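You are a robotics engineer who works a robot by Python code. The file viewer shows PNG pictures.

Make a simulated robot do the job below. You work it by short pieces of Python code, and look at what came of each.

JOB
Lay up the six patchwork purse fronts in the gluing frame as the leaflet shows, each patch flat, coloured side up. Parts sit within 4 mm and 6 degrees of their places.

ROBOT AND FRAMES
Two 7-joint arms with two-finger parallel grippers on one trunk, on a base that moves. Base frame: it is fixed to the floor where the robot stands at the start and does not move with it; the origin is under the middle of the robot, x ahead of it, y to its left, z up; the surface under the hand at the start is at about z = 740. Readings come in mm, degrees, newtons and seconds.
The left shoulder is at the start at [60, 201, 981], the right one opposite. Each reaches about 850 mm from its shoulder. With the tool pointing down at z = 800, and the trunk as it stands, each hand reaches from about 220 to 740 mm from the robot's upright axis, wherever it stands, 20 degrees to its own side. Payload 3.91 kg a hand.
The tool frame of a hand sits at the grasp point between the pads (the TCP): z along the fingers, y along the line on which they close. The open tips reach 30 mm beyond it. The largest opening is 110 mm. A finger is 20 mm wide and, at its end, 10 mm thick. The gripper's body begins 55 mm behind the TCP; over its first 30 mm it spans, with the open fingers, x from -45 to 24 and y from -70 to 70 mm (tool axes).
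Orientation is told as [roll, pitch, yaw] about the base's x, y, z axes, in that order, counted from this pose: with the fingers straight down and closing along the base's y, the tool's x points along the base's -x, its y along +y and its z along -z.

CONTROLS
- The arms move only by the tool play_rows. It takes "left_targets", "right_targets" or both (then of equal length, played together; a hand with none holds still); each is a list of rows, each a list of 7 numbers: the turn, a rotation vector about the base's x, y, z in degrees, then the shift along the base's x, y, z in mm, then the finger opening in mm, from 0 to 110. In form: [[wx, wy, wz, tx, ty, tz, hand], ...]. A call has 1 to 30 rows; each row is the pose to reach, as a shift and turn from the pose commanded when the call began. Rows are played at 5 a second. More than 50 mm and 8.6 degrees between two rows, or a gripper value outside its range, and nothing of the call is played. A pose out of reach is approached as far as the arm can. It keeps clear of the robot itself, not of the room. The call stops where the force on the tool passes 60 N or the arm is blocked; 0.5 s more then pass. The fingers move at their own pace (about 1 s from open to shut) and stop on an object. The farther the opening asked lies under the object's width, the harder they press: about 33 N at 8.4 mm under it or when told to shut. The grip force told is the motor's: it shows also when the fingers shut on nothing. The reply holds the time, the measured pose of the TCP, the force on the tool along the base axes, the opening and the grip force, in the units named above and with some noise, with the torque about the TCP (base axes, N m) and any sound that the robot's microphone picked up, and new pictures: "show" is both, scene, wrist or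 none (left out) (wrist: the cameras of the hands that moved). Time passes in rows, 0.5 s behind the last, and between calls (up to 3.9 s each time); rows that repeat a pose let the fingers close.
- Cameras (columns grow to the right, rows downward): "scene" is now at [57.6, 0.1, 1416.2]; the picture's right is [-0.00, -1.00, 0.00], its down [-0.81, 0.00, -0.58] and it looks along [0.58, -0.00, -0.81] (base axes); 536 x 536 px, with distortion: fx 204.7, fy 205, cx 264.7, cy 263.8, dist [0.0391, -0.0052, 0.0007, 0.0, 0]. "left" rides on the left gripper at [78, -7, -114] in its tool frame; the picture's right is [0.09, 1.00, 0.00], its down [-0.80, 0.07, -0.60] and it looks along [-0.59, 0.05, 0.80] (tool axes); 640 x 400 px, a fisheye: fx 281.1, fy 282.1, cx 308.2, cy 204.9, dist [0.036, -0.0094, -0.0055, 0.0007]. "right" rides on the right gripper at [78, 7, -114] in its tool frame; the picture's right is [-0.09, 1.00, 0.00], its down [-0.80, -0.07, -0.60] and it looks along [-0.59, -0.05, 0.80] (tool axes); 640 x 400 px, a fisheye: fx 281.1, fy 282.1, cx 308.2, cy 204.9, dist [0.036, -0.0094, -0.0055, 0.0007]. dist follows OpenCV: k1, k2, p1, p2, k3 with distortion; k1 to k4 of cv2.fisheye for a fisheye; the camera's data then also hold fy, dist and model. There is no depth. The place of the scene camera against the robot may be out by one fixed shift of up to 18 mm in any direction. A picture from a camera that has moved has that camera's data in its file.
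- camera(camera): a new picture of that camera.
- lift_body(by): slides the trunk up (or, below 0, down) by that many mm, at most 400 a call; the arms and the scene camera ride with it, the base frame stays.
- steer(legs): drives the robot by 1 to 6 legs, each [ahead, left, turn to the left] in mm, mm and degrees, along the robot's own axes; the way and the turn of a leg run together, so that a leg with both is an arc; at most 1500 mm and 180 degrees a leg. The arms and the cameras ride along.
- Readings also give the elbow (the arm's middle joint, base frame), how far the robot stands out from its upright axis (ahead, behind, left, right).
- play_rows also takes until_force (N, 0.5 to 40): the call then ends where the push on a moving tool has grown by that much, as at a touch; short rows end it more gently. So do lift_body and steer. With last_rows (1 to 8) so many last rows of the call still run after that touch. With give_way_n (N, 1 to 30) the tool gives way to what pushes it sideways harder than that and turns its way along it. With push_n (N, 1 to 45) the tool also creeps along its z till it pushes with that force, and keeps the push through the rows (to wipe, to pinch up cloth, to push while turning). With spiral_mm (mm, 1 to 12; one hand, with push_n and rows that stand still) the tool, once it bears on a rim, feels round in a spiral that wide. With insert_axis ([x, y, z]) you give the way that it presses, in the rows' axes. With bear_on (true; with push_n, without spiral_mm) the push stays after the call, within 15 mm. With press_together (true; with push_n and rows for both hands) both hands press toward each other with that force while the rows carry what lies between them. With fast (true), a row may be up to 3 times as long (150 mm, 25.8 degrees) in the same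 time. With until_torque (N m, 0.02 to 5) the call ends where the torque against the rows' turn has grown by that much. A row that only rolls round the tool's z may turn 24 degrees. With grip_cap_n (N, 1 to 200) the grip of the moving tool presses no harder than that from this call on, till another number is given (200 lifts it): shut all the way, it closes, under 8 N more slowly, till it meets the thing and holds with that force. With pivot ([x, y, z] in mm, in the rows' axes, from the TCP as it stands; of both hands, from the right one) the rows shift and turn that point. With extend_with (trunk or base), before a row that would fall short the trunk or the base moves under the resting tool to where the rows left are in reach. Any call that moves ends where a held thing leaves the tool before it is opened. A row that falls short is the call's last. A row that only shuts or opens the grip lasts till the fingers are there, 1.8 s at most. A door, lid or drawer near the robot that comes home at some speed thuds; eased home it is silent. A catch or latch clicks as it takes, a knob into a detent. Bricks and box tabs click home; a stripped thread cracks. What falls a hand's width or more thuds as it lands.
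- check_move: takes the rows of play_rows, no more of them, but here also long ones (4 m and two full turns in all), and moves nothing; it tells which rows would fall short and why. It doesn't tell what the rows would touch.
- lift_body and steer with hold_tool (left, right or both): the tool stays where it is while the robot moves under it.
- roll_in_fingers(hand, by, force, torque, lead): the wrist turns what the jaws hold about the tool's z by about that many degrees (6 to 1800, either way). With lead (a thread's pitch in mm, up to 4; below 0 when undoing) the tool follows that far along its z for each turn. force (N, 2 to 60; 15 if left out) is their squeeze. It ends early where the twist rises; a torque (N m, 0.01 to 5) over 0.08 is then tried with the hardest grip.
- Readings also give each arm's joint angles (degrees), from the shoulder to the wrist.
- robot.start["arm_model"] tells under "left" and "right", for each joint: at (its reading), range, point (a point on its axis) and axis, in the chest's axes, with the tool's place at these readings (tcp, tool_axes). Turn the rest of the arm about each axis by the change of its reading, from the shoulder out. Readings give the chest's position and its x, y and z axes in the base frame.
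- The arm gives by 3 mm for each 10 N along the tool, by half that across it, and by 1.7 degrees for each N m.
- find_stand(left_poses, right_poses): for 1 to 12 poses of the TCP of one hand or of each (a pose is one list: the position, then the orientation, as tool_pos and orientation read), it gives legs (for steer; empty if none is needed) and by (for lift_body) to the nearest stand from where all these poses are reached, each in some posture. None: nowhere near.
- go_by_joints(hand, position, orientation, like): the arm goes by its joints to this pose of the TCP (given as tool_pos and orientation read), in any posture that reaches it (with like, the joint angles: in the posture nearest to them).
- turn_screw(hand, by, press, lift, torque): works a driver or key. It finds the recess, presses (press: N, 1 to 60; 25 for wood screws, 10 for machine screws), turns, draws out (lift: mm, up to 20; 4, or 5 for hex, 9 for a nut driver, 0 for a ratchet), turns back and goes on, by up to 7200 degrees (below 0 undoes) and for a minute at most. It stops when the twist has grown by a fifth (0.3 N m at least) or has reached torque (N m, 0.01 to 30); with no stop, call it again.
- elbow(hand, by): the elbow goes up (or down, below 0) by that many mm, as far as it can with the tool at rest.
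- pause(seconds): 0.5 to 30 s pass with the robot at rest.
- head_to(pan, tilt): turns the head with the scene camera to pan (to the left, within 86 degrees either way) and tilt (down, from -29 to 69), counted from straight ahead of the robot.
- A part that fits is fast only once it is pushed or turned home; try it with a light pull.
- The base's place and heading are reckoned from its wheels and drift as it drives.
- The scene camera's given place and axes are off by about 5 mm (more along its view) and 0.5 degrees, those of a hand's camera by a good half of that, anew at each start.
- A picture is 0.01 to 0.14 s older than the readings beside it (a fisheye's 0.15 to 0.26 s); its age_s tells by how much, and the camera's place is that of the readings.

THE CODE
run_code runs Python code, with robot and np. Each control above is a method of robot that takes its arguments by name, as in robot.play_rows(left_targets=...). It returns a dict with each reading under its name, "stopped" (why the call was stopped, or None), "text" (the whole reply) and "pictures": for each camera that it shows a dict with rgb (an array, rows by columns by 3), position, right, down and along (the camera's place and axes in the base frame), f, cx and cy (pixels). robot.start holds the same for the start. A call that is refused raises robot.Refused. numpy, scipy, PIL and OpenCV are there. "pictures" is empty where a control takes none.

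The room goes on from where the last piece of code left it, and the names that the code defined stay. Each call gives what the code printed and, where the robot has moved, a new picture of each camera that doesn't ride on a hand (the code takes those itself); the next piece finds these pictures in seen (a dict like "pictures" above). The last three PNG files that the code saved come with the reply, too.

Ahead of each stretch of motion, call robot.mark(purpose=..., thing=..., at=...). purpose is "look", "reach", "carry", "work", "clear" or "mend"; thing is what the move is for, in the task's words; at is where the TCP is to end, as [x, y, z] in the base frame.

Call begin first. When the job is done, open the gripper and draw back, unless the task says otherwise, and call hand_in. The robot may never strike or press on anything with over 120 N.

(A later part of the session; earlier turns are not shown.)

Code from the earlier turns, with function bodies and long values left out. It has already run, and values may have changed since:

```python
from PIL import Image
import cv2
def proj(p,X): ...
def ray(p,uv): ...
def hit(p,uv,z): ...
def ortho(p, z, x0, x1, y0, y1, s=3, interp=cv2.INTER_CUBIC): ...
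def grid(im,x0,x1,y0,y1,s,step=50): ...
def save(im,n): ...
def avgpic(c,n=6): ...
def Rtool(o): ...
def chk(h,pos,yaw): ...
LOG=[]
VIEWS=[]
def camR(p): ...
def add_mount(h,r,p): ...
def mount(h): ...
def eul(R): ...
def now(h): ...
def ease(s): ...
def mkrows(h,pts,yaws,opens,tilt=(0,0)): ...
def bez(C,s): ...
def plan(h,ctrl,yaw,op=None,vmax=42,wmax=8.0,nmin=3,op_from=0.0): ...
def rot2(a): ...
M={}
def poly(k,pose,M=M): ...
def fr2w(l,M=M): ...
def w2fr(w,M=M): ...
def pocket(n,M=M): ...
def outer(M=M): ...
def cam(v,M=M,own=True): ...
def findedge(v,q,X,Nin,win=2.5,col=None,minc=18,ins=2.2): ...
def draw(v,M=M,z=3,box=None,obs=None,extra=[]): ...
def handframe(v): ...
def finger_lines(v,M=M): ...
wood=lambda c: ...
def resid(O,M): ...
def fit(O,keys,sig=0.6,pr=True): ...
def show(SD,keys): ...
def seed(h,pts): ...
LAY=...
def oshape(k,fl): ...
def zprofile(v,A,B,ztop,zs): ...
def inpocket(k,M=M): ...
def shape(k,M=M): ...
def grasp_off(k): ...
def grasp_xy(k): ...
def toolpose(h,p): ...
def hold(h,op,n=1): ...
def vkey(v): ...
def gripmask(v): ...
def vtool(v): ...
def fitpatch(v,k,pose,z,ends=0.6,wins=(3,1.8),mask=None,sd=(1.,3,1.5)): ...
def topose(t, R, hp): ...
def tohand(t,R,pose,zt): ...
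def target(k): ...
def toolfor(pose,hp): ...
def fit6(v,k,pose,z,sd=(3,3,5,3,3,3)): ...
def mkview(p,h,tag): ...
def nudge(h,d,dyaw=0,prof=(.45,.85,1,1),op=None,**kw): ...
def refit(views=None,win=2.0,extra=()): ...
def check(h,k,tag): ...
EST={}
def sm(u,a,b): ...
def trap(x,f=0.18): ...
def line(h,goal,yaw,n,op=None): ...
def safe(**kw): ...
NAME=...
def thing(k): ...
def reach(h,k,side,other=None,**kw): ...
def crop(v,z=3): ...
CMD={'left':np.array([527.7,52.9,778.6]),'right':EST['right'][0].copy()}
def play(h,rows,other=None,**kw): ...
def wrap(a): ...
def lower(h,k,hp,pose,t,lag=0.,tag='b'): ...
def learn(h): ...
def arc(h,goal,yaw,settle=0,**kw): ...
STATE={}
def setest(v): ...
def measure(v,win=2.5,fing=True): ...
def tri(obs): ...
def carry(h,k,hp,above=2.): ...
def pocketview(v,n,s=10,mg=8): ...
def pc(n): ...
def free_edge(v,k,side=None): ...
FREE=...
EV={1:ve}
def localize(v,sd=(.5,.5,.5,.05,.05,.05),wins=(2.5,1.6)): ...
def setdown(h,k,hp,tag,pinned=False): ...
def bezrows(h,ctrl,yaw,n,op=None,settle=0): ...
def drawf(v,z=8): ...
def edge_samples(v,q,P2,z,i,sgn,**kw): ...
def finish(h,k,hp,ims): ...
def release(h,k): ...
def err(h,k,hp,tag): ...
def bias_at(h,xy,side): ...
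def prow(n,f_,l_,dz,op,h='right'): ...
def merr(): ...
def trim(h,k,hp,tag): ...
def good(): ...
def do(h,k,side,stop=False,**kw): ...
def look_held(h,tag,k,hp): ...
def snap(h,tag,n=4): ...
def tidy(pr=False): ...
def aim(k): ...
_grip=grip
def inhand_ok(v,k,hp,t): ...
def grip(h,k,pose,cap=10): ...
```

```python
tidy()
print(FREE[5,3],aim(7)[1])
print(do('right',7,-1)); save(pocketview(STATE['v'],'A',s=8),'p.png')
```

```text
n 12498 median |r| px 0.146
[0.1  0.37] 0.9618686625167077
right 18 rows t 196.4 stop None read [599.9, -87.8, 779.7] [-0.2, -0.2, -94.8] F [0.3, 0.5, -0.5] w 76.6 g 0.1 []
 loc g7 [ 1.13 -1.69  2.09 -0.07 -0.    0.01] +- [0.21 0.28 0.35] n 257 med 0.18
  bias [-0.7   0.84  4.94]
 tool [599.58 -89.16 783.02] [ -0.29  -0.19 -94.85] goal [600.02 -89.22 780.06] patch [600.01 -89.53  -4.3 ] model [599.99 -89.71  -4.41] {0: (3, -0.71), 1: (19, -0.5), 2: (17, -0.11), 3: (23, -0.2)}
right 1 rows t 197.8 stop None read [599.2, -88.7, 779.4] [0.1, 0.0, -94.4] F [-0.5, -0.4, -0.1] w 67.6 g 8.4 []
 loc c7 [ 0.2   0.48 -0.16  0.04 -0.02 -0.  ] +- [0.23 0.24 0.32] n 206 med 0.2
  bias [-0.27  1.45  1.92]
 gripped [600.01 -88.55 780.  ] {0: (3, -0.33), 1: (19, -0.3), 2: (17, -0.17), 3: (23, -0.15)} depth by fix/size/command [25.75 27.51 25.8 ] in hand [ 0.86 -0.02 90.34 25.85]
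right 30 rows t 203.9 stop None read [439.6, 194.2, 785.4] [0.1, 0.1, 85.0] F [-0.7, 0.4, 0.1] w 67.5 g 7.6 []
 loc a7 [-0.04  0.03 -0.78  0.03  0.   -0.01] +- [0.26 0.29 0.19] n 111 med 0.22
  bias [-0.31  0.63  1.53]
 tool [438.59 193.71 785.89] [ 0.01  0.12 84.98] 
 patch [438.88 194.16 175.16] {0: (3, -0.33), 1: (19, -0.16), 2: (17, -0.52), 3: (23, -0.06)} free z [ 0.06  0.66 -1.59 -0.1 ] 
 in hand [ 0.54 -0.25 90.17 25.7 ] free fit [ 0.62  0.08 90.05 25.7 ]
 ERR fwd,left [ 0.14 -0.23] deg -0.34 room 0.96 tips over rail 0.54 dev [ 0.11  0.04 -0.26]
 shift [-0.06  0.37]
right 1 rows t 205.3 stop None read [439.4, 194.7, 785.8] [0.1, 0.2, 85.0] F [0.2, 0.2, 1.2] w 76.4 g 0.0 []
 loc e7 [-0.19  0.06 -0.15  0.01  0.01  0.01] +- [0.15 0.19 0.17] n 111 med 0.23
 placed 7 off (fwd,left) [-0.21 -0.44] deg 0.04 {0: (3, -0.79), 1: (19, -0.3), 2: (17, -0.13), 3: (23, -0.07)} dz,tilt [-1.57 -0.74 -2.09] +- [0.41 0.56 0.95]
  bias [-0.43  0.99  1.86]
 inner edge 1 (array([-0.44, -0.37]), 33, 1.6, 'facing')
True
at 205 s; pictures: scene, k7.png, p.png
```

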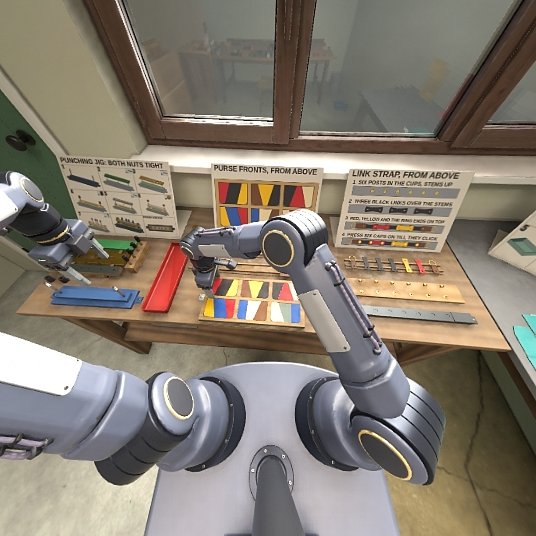

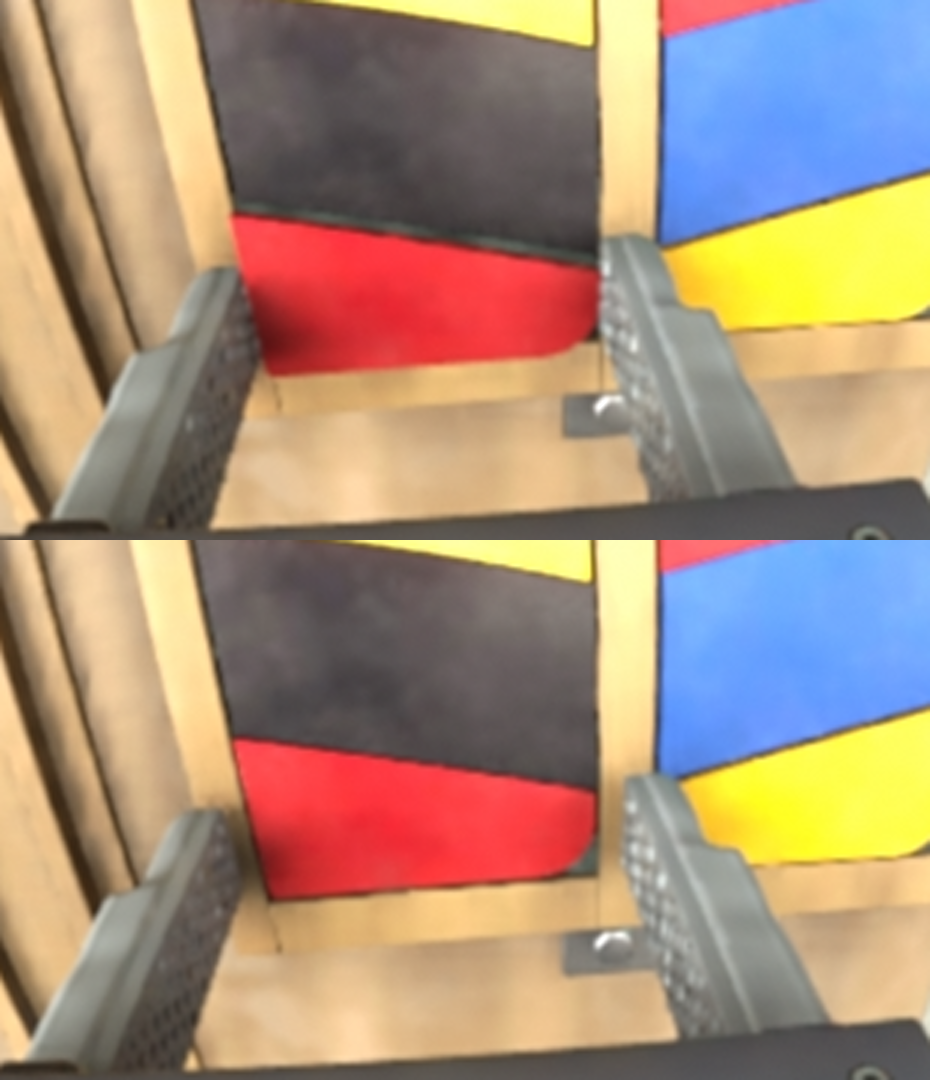

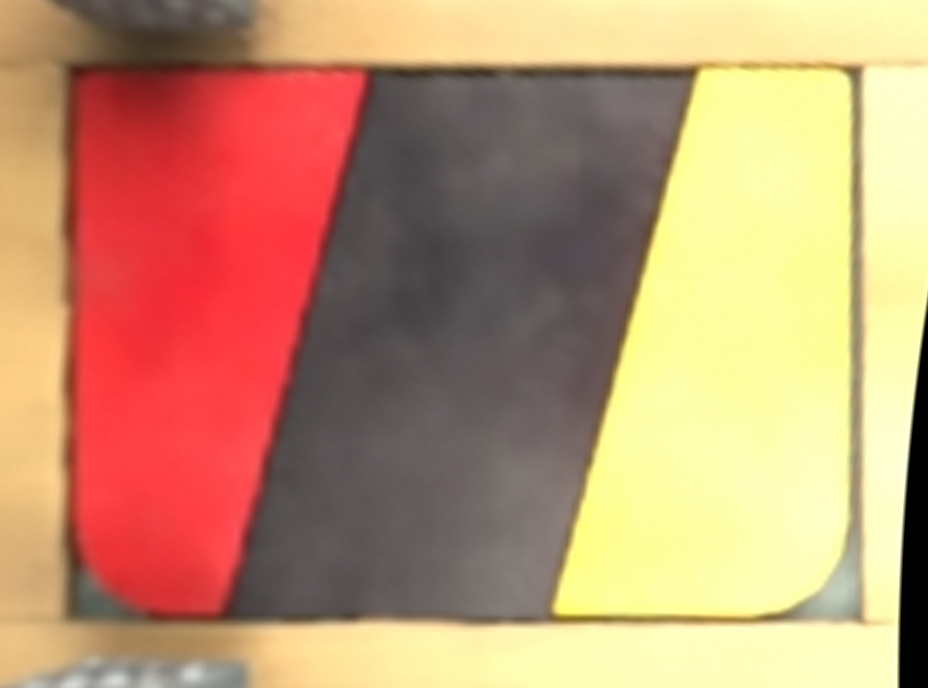

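```python
tidy()
V={w['hand']+w['tag']:w for w in VIEWS}
for k_,i_ in[(10,1),(11,3)]:
    print(k_,FREE[k_,i_],[(w['tag'],free_edge(w,k_,i_)) for w in [EV[18],V['righta18'],V['lefta2'],V['lefta13']]])
print(aim(16),target(16))
do('right',16,+1,stop=True)
v=STATE['v']; save(draw(v,z=4,box=(140,30,500,250),obs=v['O']+[dict(v=v,uv=e_[3]) for e_ in v['E']],extra=[(poly(16,STATE['pose']),STATE['t'][2]-STATE['hp'][3])]),'a.png')
print(free_edge(v,10,1))
```

```text
n 12903 median |r| px 0.148
10 [ 0.14 -0.34] [('e18', (array([-0.1 , -0.98]), 18, 1.23, 'facing')), ('a18', (array([-0.09, -0.84]), 20, 1.23, 'facing')), ('a2', (array([ 0.17, -0.37]), 33, 1.8, 'away')), ('a13', (array([ 0.15, -0.32]), 33, 2.01, 'facing'))]
11 [0.67 0.65] [('e18', (array([0.29, 0.57]), 31, 1.59, 'away')), ('a18', (array([0.36, 0.61]), 31, 1.59, 'away')), ('a2', (array([0.66, 0.63]), 31, 1.57, 'facing')), ('a13', None)]
(array([338.38, -59.94, 175.49]), np.float64(0.8129042303126934)) [338.21 -60.21 175.49]
right 14 rows t 208.3 stop None read [516.7, -60.1, 778.9] [0.2, 0.1, 85.9] F [0.2, 0.7, -0.3] w 76.4 g 0.1 []
 loc g16 [ 1.2   0.05 -0.85 -0.01 -0.07 -0.03] +- [0.22 0.24 0.23] n 229 med 0.19
  bias [ 0.35 -0.37  2.51]
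 tool [516.6  -61.05 780.38] [ 0.07  0.04 85.89] goal [515.84 -59.9  780.01] patch [515.49 -65.36  -4.3 ] model [515.43 -65.37  -4.29] {0: (10, -0.1), 1: (23, -0.05), 2: (21, -0.04), 3: (22, -0.04)}
right 1 rows t 209.5 stop None read [516.5, -60.2, 779.4] [-0.1, 0.4, 85.9] F [0.5, -0.6, 1.7] w 67.3 g 8.4 []
 loc c16 [ 0.54 -0.31  0.65  0.01  0.01 -0.03] +- [0.2  0.24 0.29] n 175 med 0.2
  bias [0.42 0.   1.95]
 gripped [516.67 -60.68 779.82] {0: (10, -0.13), 1: (22, -0.08), 2: (21, -0.12), 3: (22, -0.07)} depth by fix/size/command [25.61 26.26 25.8 ] in hand [ -4.82  -0.19 -90.16  25.67]
right 30 rows t 215.6 stop None read [336.9, -63.0, 786.2] [0.1, -0.1, -94.5] F [0.0, 0.2, -0.7] w 67.3 g 7.8 []
 loc a16 [-0.7   0.63  0.1  -0.02  0.02 -0.  ] +- [0.24 0.23 0.16] n 140 med 0.16
  bias [-1.26  1.63  1.81]
 tool [337.43 -63.9  786.11] [ -0.06   0.06 -94.56] 
 patch [ 337.58  -58.8  -184.47] {0: (10, -0.29), 1: (23, -0.08), 2: (21, -0.02), 3: (22, -0.18)} free z [ 0.19 -0.04 -0.51 -0.47] 
 in hand [ -5.07  -0.24 -89.91  25.52] free fit [ -5.16   0.09 -90.22  25.52]
 ERR fwd,left [-0.89  1.08] deg 0.04 room 0.81 tips over rail 0.8 dev [-0.42  0.5  -0.05]
None
at 216 s; pictures: scene, k16.png, a.png
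```

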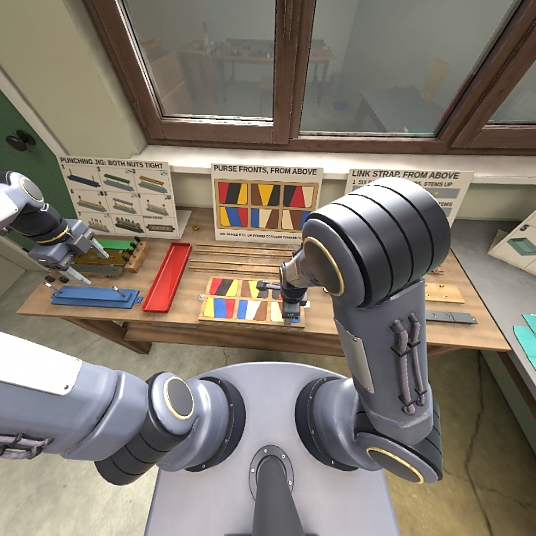

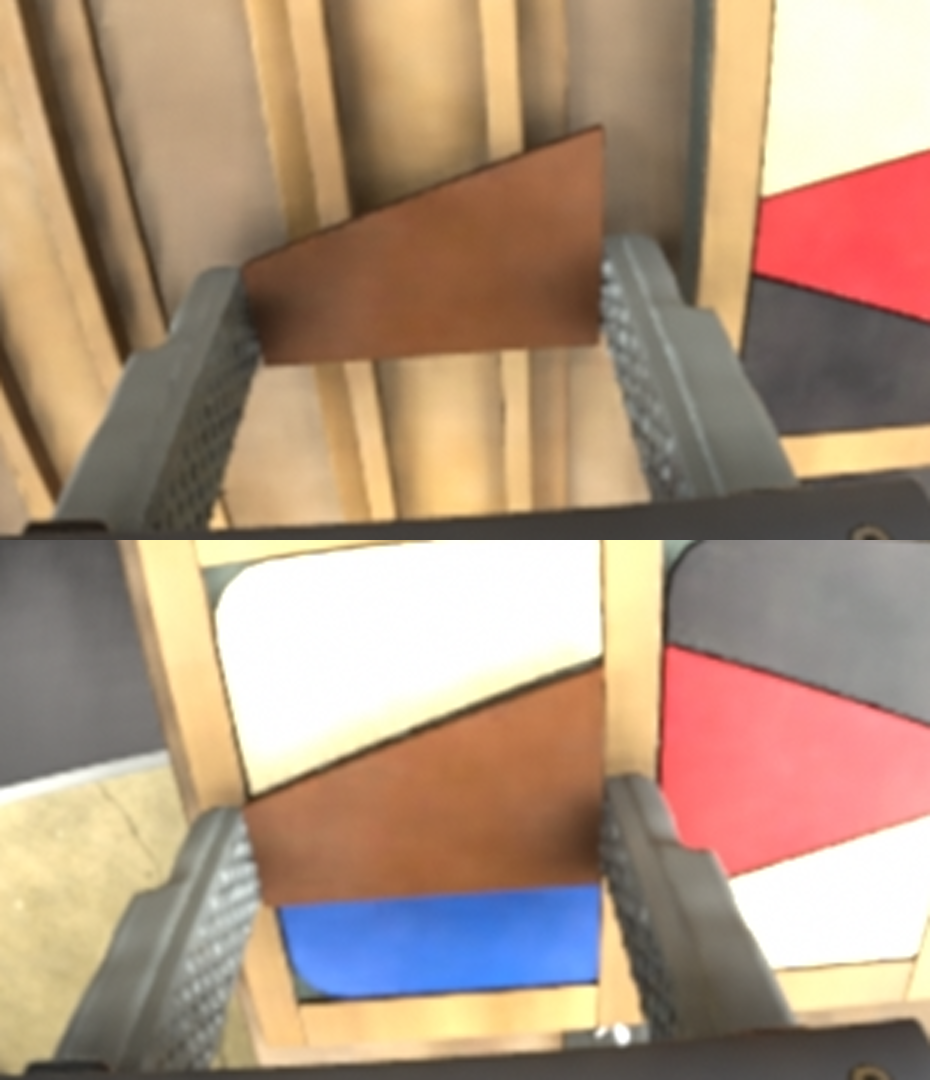

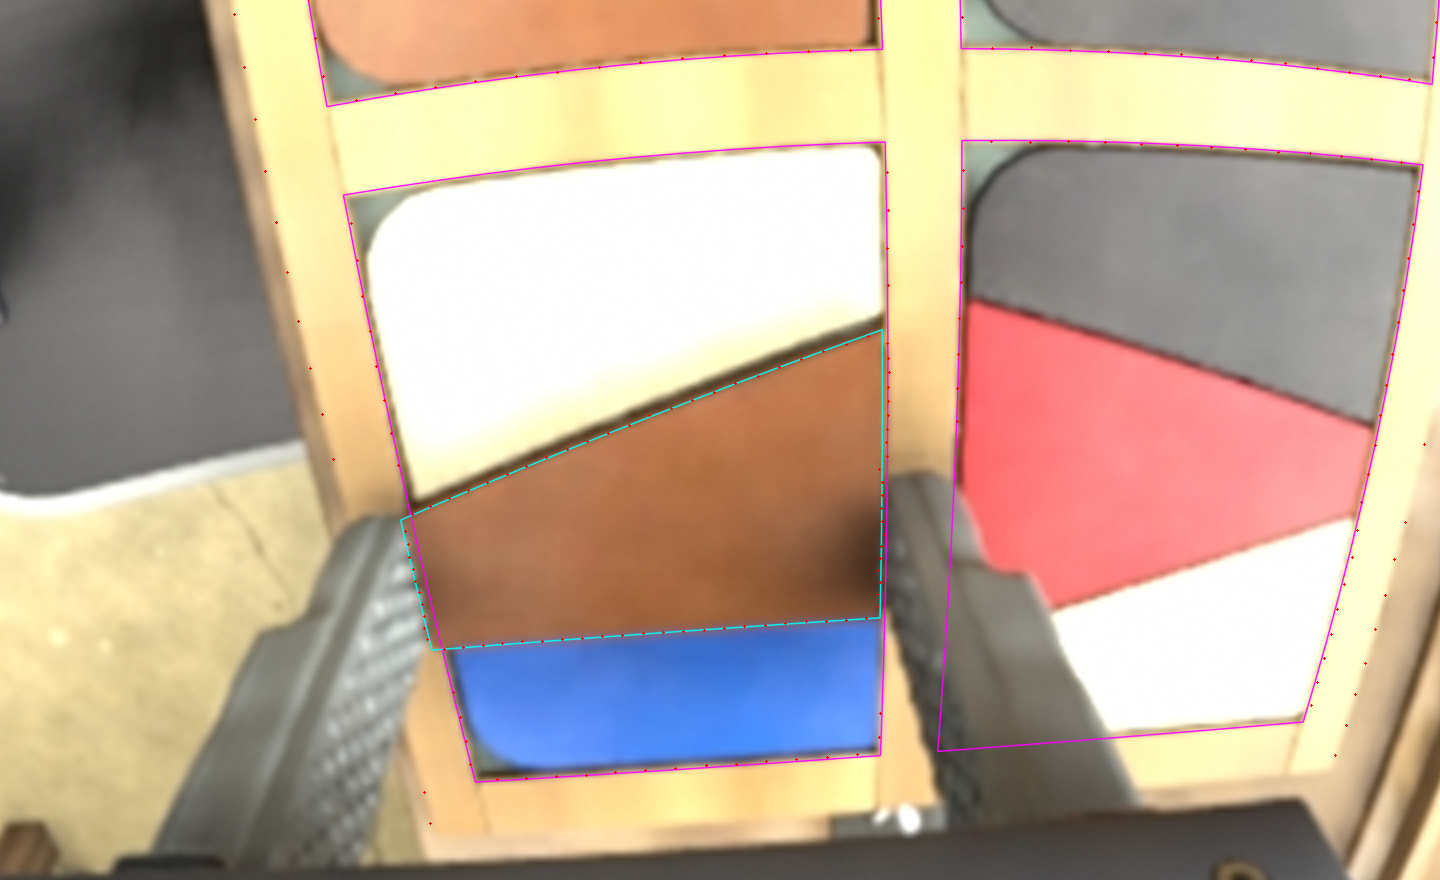

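```python
hp=STATE['hp']; STATE['dev']=STATE['dev']*.6
trim('right',16,hp,'b'); ims=[crop(STATE['v'])]
e=STATE['e']
if abs(e[0])<.55 and abs(e[1])<.4:
    STATE['dev']=STATE['dev']*.6; STATE['e']=e*.8
    v=release('right',16); STATE['v']=v; ims.append(crop(v)); save(pocketview(v,'F',s=8),'p.png')
save(np.vstack(ims),'k16.png')
```

```text
right 5 rows t 217.3 stop None read [337.4, -64.8, 784.8] [0.1, -0.1, -94.5] F [0.8, 0.3, 0.3] w 67.3 g 8.2 []
 loc b16 [-0.71 -0.44 -1.1  -0.03  0.01 -0.02] +- [0.24 0.23 0.16] n 139 med 0.16
  bias [-1.04  2.29  1.41]
 tool [338.26 -64.14 785.71] [ -0.14   0.07 -94.56] 
 patch [ 338.36  -59.03 -184.48] {0: (10, -0.28), 1: (23, -0.1), 2: (21, -0.0), 3: (22, -0.18)} free z [ 0.08 -0.16 -0.7  -0.39] 
 in hand [ -5.07  -0.24 -89.92  25.52] free fit [ -5.1   -0.14 -90.14  25.52]
 ERR fwd,left [-0.09  0.91] deg 0.03 room 0.81 tips over rail 0.4 dev [-0.14  0.79 -0.31]
at 217 s; pictures: scene, k16.png
```

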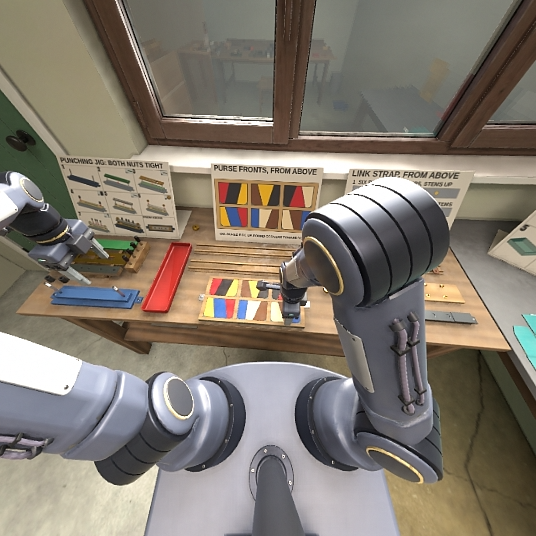

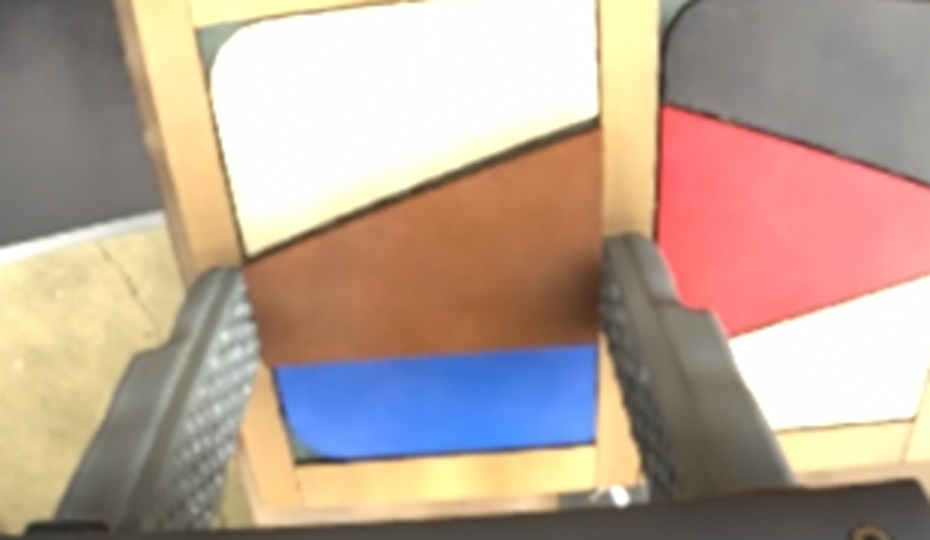

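```python
play('right',[[0,0,0,0.,-.7,0.,60.]]*4+[[0,0,0,0.,-.7,0.,60.]])
err('right',16,hp,'t'); ims=[crop(STATE['v'])]; e=STATE['e']
if abs(e[0])<.55 and abs(e[1])<.42:
    STATE['dev']=STATE['dev']*.4; STATE['e']=e*.7
    v=release('right',16); STATE['v']=v; ims.append(crop(v)); save(pocketview(v,'F',s=8),'p.png')
save(np.vstack(ims),'k16.png')
```

```text
right 5 rows t 218.4 stop None read [338.5, -65.2, 786.0] [0.1, -0.1, -94.5] F [0.1, -0.9, -0.6] w 67.3 g 8.4 []
 loc t16 [-0.03  0.3  -0.2  -0.03 -0.01 -0.05] +- [0.24 0.23 0.16] n 145 med 0.14
  bias [-0.39  1.81  1.86]
 tool [338.9  -65.33 786.16] [ -0.01   0.02 -94.55] 
 patch [ 339.06  -60.28 -184.52] {0: (10, -0.3), 1: (23, -0.12), 2: (21, -0.01), 3: (22, -0.2)} free z [ 0.07 -0.26 -0.85 -0.44] 
 in hand [ -5.03  -0.24 -89.97  25.52] free fit [ -5.07  -0.14 -90.21  25.52]
 ERR fwd,left [ 0.71 -0.28] deg -0.01 room 0.81 tips over rail 0.85 dev [0.39 0.23 0.11]
at 218 s; pictures: scene, k16.png
```

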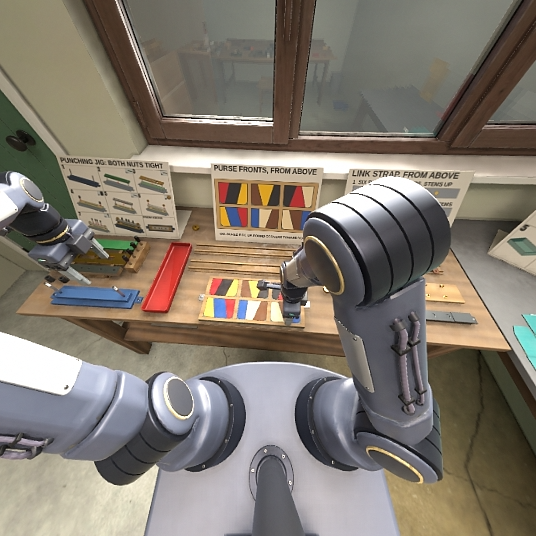

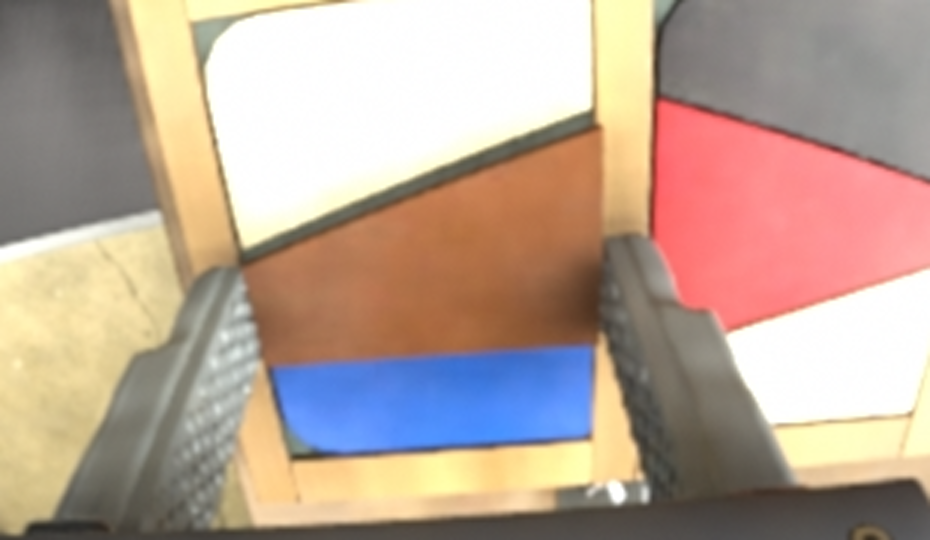

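```python
STATE['dev']=np.array([.35,-.15,0])
v=release('right',16); STATE['v']=v; save(crop(v,4),'l.png'); save(pocketview(v,'F',s=10),'p.png')
```

```text
shift [-0.57  0.31]
right 1 rows t 219.2 stop None read [338.0, -65.9, 786.5] [0.0, -0.2, -94.5] F [0.1, -0.2, -0.8] w 76.3 g 0.1 []
 loc e16 [ 0.59 -0.52 -0.58 -0.02 -0.01 -0.03] +- [0.15 0.15 0.14] n 150 med 0.14
 placed 16 off (fwd,left) [0.81 1.07] deg 0.29 {0: (10, 0.1), 1: (23, 0.24), 2: (16, 0.21), 3: (22, 0.69)} dz,tilt [0.73 2.79 0.75] +- [0.51 0.83 0.82]
  bias [-1.31  1.12  1.63]
 inner edge 1 (array([-0.04,  0.48]), 31, 1.39, 'away')
 inner edge 3 (array([1.28, 0.85]), 33, 1.7, 'facing')
at 219 s; pictures: scene, l.png, p.png
```

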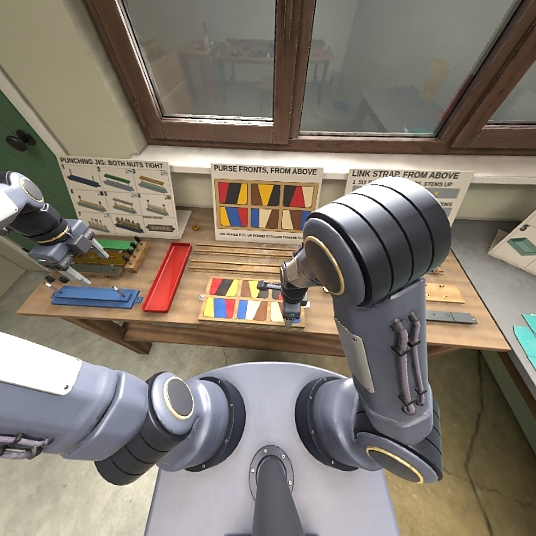

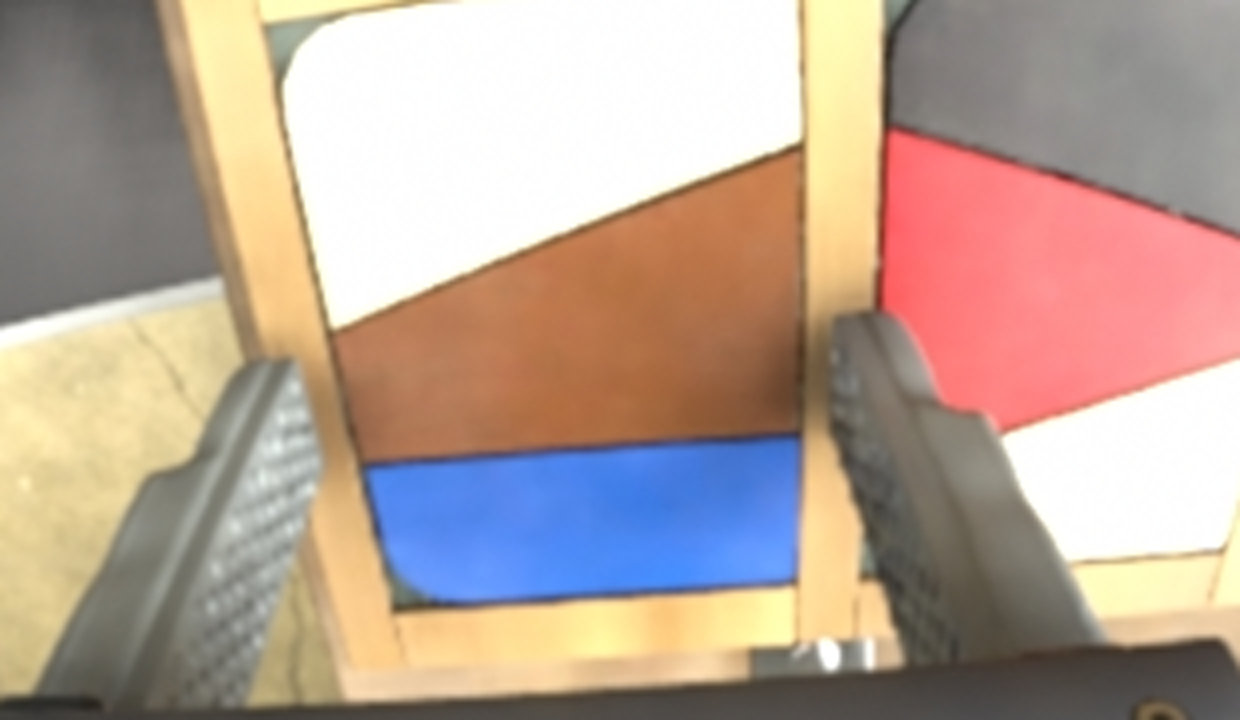

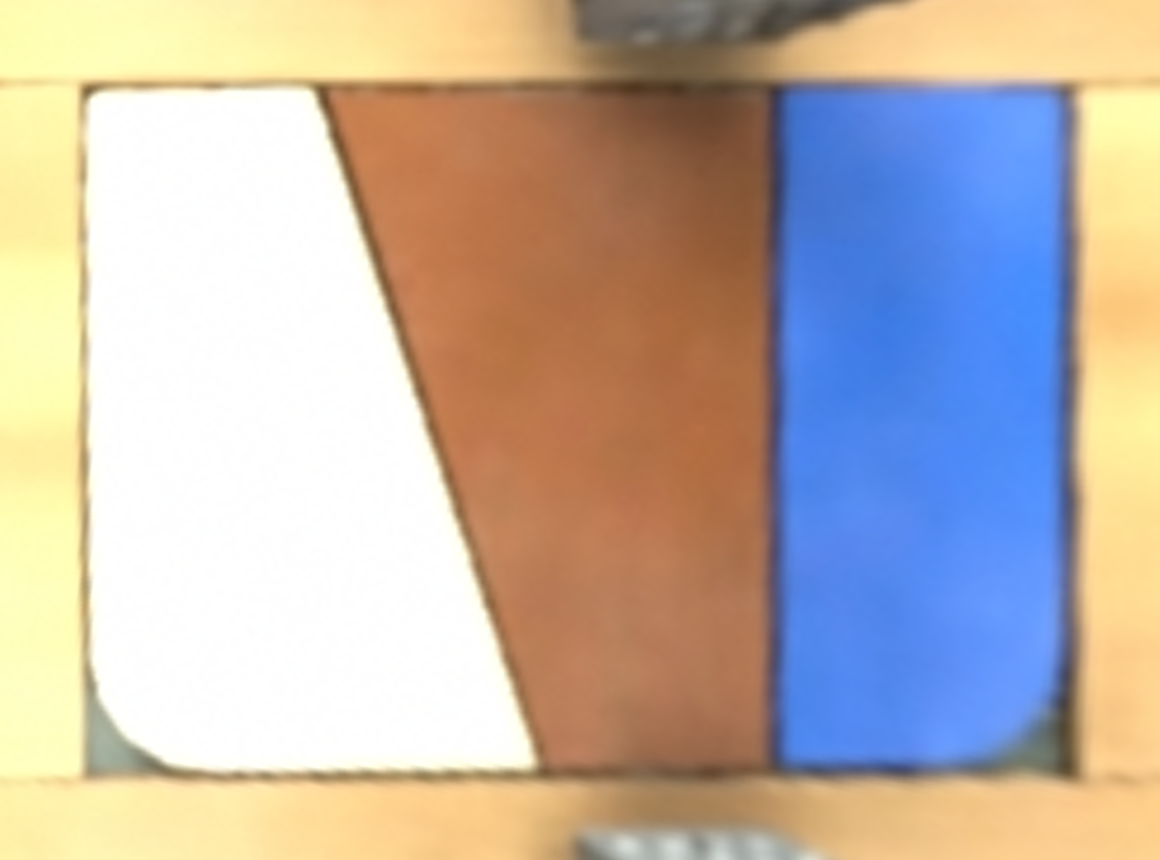

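```python
EST['right']=(CMD['right']+bias_at('right',EST['right'][0],-1),EST['right'][1]); t=EST['right'][0]
goal=[372,-205,910]
robot.mark(purpose='clear',thing='laid-up purse fronts',at=goal)
rows=bezrows('right',[[t[0],t[1],860],[350,-130,905],goal],0,17,op=110,settle=2)
r=play('right',rows)
vf=snap('right','fin',n=6); VIEWS.pop(); vf['rack']=set(); localize(vf,sd=(1,1,1,.1,.1,.1),wins=(3,1.8))
def frameview(v,s=4):
    q=cam(v); xs=95-np.arange(int(190*s))/s; ys=185-np.arange(int(370*s))/s
    XX,YY=np.meshgrid(xs,ys,indexing='ij'); W=fr2w(np.stack([XX,YY],-1))
    uv=proj(q,np.concatenate([W,np.full(XX.shape+(1,),M['zf'][0])],-1)).astype(np.float32)
    return cv2.remap(v['rgb'],uv[...,0],uv[...,1],cv2.INTER_CUBIC)
save(frameview(vf),'fin.png')
save(np.hstack([pocketview(w,'F',s=7) for w in (STATE['v'],vf)]),'p.png')
ps=avgpic('scene',8); Image.fromarray(ps['rgb']).crop((180,150,350,340)).resize((1020,1140),Image.LANCZOS).save('s.png')
print(free_edge(vf,16,1),free_edge(vf,16,3),free_edge(vf,11,3),free_edge(vf,10,1))
```

```text
right 19 rows t 223.1 stop None read [373.2, -204.9, 910.3] [0.0, 0.4, -0.4] F [0.3, 0.1, -0.1] w 109.0 g 0.0 []
 loc fin [-0.02  0.38 -0.14  0.06 -0.01  0.08] +- [0.45 0.37 0.53] n 371 med 0.26
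(array([0.49, 0.96]), 31, 0.92, 'facing') (array([0.64, 0.13]), 33, 0.85, 'away') (array([0.67, 0.93]), 31, 0.92, 'away') (array([-0.36, -0.83]), 33, 0.84, 'facing')
at 223 s; pictures: scene, fin.png, p.png, s.png
```

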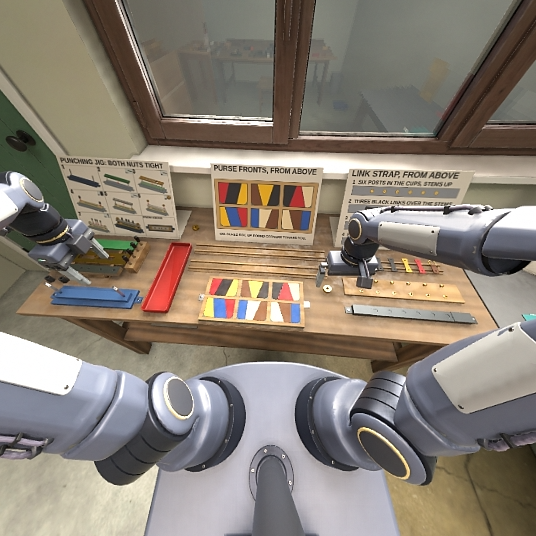

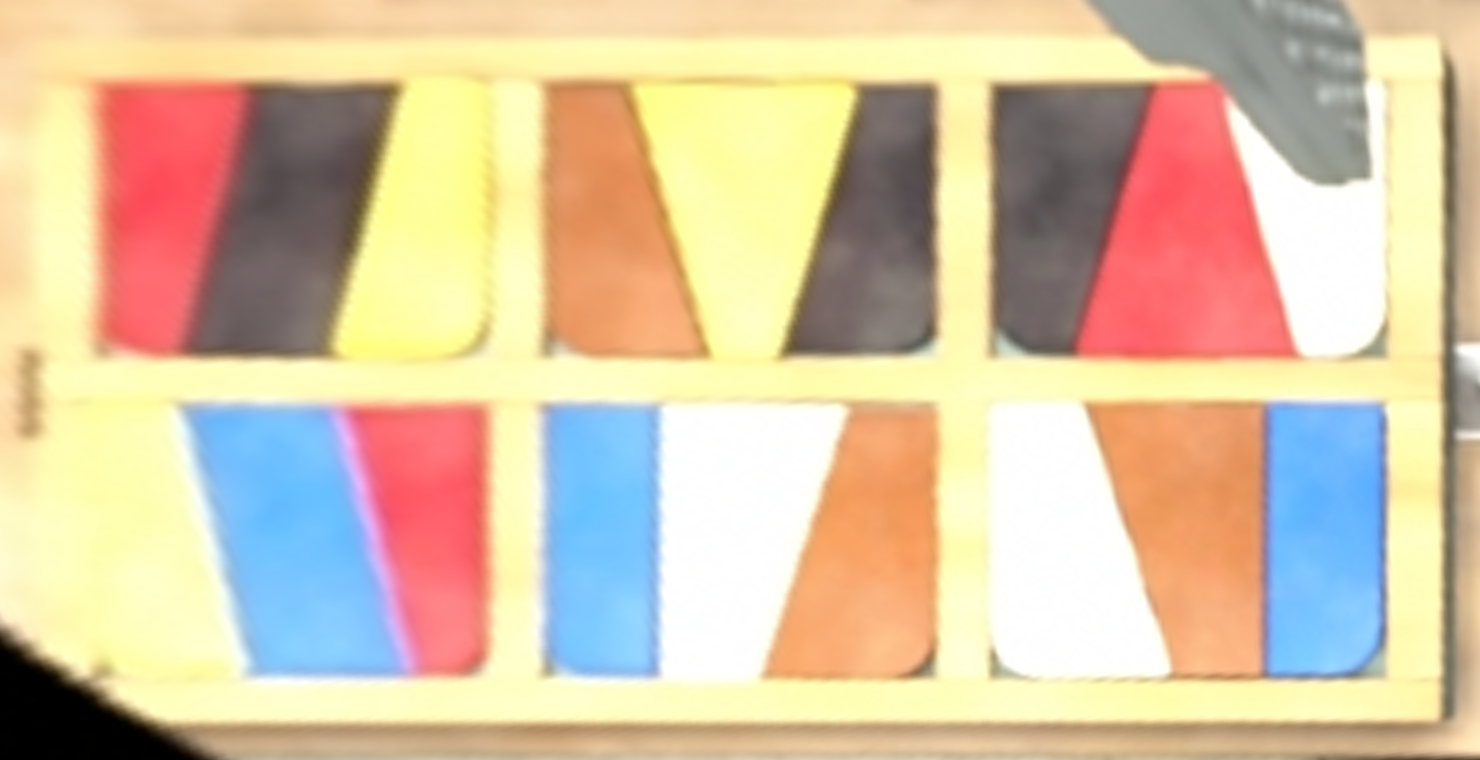

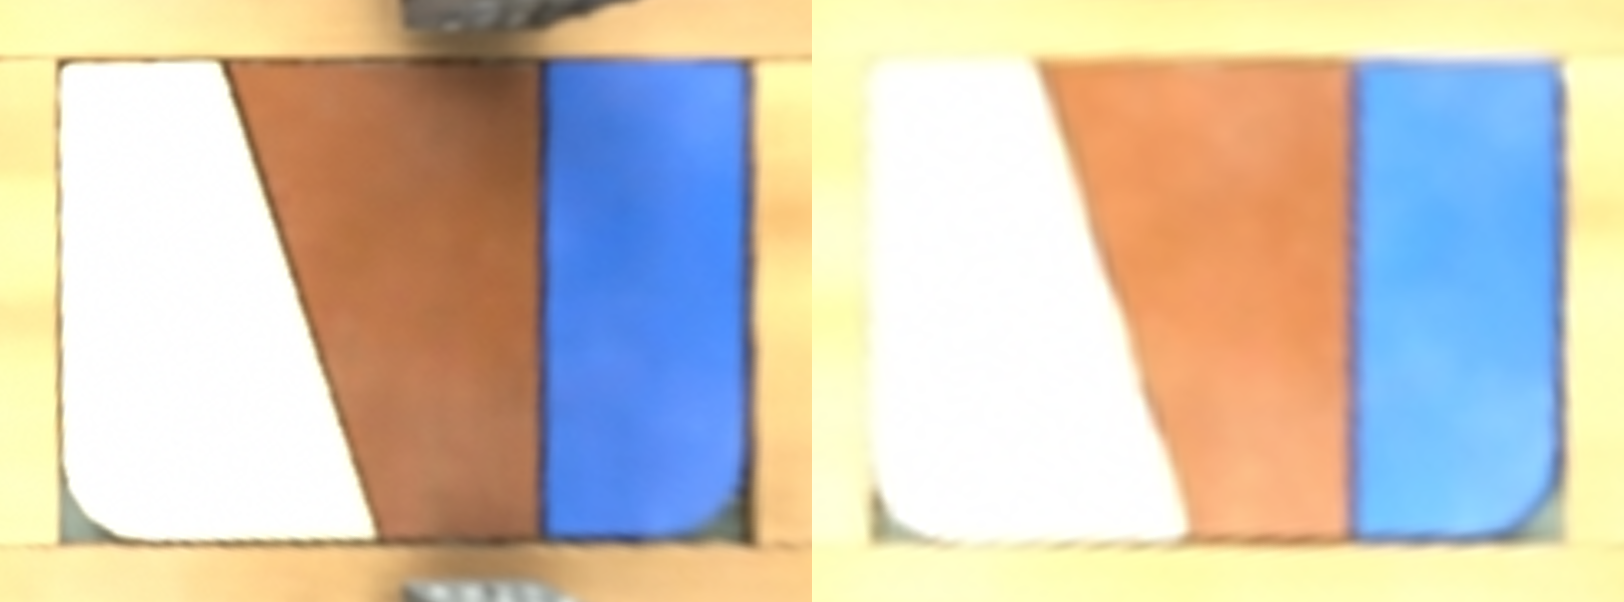

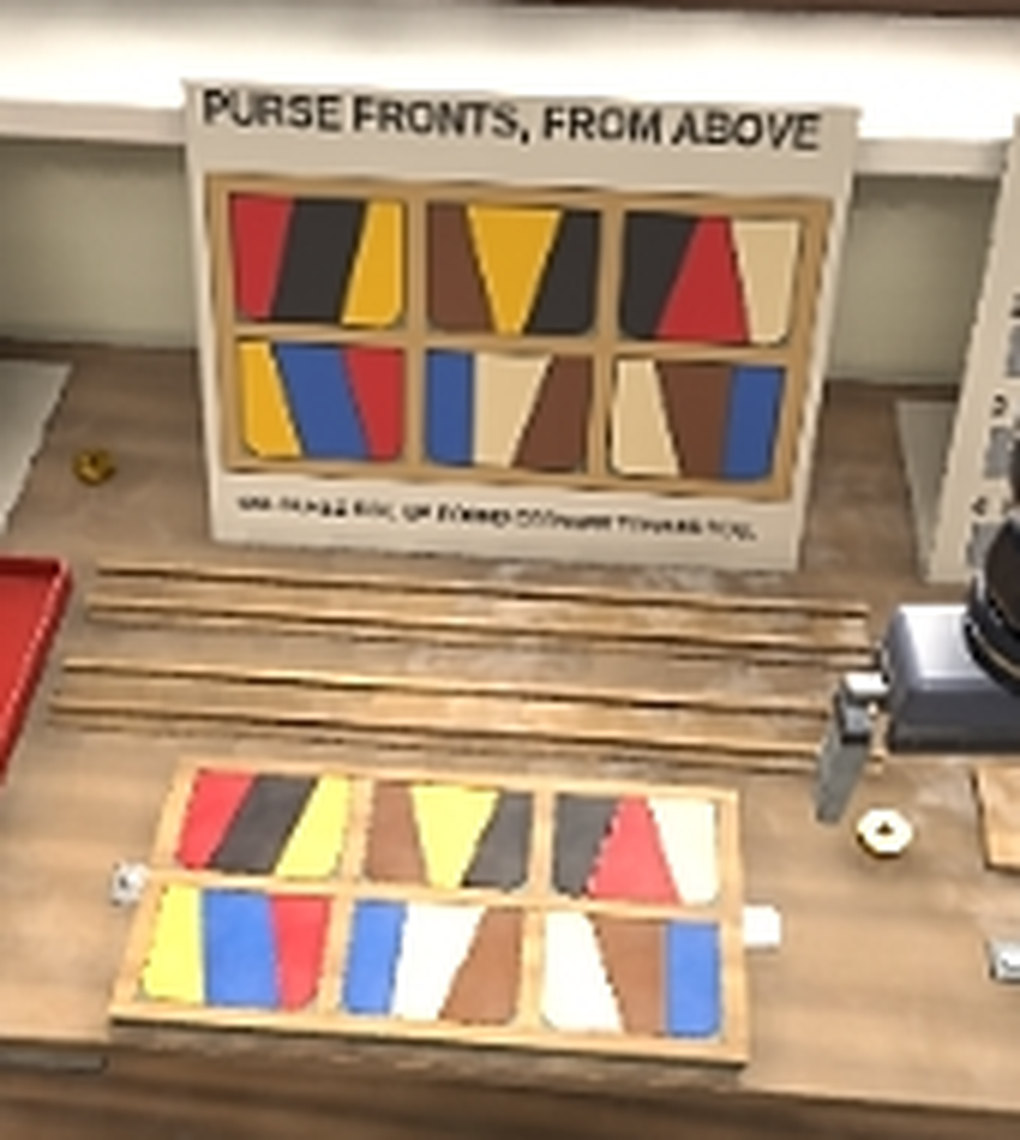

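```python
allv=[vf,STATE['v']]+[EV[k] for k in (3,4,8,18,15,6,17,7)]
for n,l in LAY.items():
    for j,(k,fl) in enumerate(l):
        for i in ([1],[1,3],[3])[j]:
            w0=free_edge(vf,k,i)
            print(n,j,NAME[k],'edge',i,'close',FREE.get((k,i)),'slant',None if w0 is None else w0[0])
save(np.vstack([np.hstack([pocketview(w,n,s=4.5) for w,n in row]) for row in [[(EV[7],'A'),(EV[8],'B'),(EV[18],'C')],[(vf,'A'),(vf,'B'),(STATE['v'],'C')],[(EV[17],'D'),(EV[3],'E'),(STATE['v'],'F')],[(EV[7],'D'),(EV[8],'E'),(vf,'F')]]]),'all.png')
print(LOG[-1]['text'])
```

```text
A 0 red edge 1 close [-0.46 -0.38] slant [-1.93 -2.  ]
A 1 black edge 1 close [0.06 0.29] slant None
A 1 black edge 3 close [0.08 0.36] slant [-2.21 -1.91]
A 2 yellow edge 3 close [1.47 1.64] slant [2.89 3.17]
B 0 brown edge 1 close [-0.53 -0.42] slant [-1.4  -1.03]
B 1 yellow edge 1 close [-1.52 -1.49] slant [-2.29 -2.27]
B 1 yellow edge 3 close [-0.85 -0.99] slant [-0.35 -0.43]
B 2 black edge 3 close [-0.58 -0.59] slant [-1.44 -1.45]
C 0 black edge 1 close [-0.21 -0.06] slant None
C 1 red edge 1 close [-0.81 -0.78] slant [-0.14 -0.05]
C 1 red edge 3 close [-0.15  0.31] slant [0.57 0.92]
C 2 cream edge 3 close [0.48 0.34] slant [0.82 0.96]
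D 0 yellow edge 1 close [-0.15  0.04] slant [-1.87 -1.78]
D 1 blue edge 1 close [-0.57 -0.65] slant [1.29 0.62]
D 1 blue edge 3 close [-0.39 -0.62] slant [-2.15 -1.6 ]
D 2 red edge 3 close [0.24 0.17] slant [-0.93 -0.54]
E 0 blue edge 1 close [-0.61 -0.24] slant [-0.31 -0.43]
E 1 cream edge 1 close [-1.   -1.62] slant [-1.68 -1.55]
E 1 cream edge 3 close [-0.69 -1.06] slant [0.48 0.47]
E 2 brown edge 3 close [-0.5  -0.35] slant [-0.84 -0.72]
F 0 cream edge 1 close [ 0.14 -0.34] slant [-0.36 -0.83]
F 1 brown edge 1 close [-0.04  0.48] slant [0.49 0.96]
F 1 brown edge 3 close [1.28 0.85] slant [0.64 0.13]
F 2 blue edge 3 close [0.67 0.65] slant [0.67 0.93]
time_s: 223.1
left_tool_pos: [388.4, 469.3, 970.2]
left_orientation: [-0.1, 0.0, -94.7]
left_contact_force: [0.5, -0.1, 0.3]
left_mean force: [0.24, 0.2, -0.1]
left_ft_torque: [-0.01, 0.0, -0.03]
left_grip_width: 76.4
left_grasp_force: 0.0
left_joint angles: [31.8, 11.9, 2.9, 88.5, -19.3, 70.5, -118.7]
left_elbow: [119.8, 349.5, 1278.9]
right_tool_pos: [373.2, -204.9, 910.3]
right_orientation: [0.0, 0.4, -0.4]
right_contact_force: [0.3, 0.1, -0.1]
right_mean force: [-0.13, 0.0, -0.17]
right_ft_torque: [0.01, 0.0, 0.03]
right_grip_width: 109.0
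right_grasp_force: 0.0
right_joint angles: [-38.9, 15.8, -36.0, 117.0, -13.6, 52.6, 12.7]
right_elbow: [129.0, -259.7, 1303.9]
right joints allow a turn about the tool's z of: [240.0, -190.0]
trunk travel left (down, up): [-425.0, 165.0]
robot x, y, heading: [-2.4, 0.4, -0.1]
stands out: [447.0, 287.0, 573.0, 316.0]
chest position: [1.8, 1.7, 981.7]
chest axes: [[1.0, 0.0, -0.0014], [0.0, 1.0, -0.0006], [0.0014, 0.0006, 1.0]]
head pan, tilt: [-0.1, 54.3]
at 223 s; pictures: all.png
```

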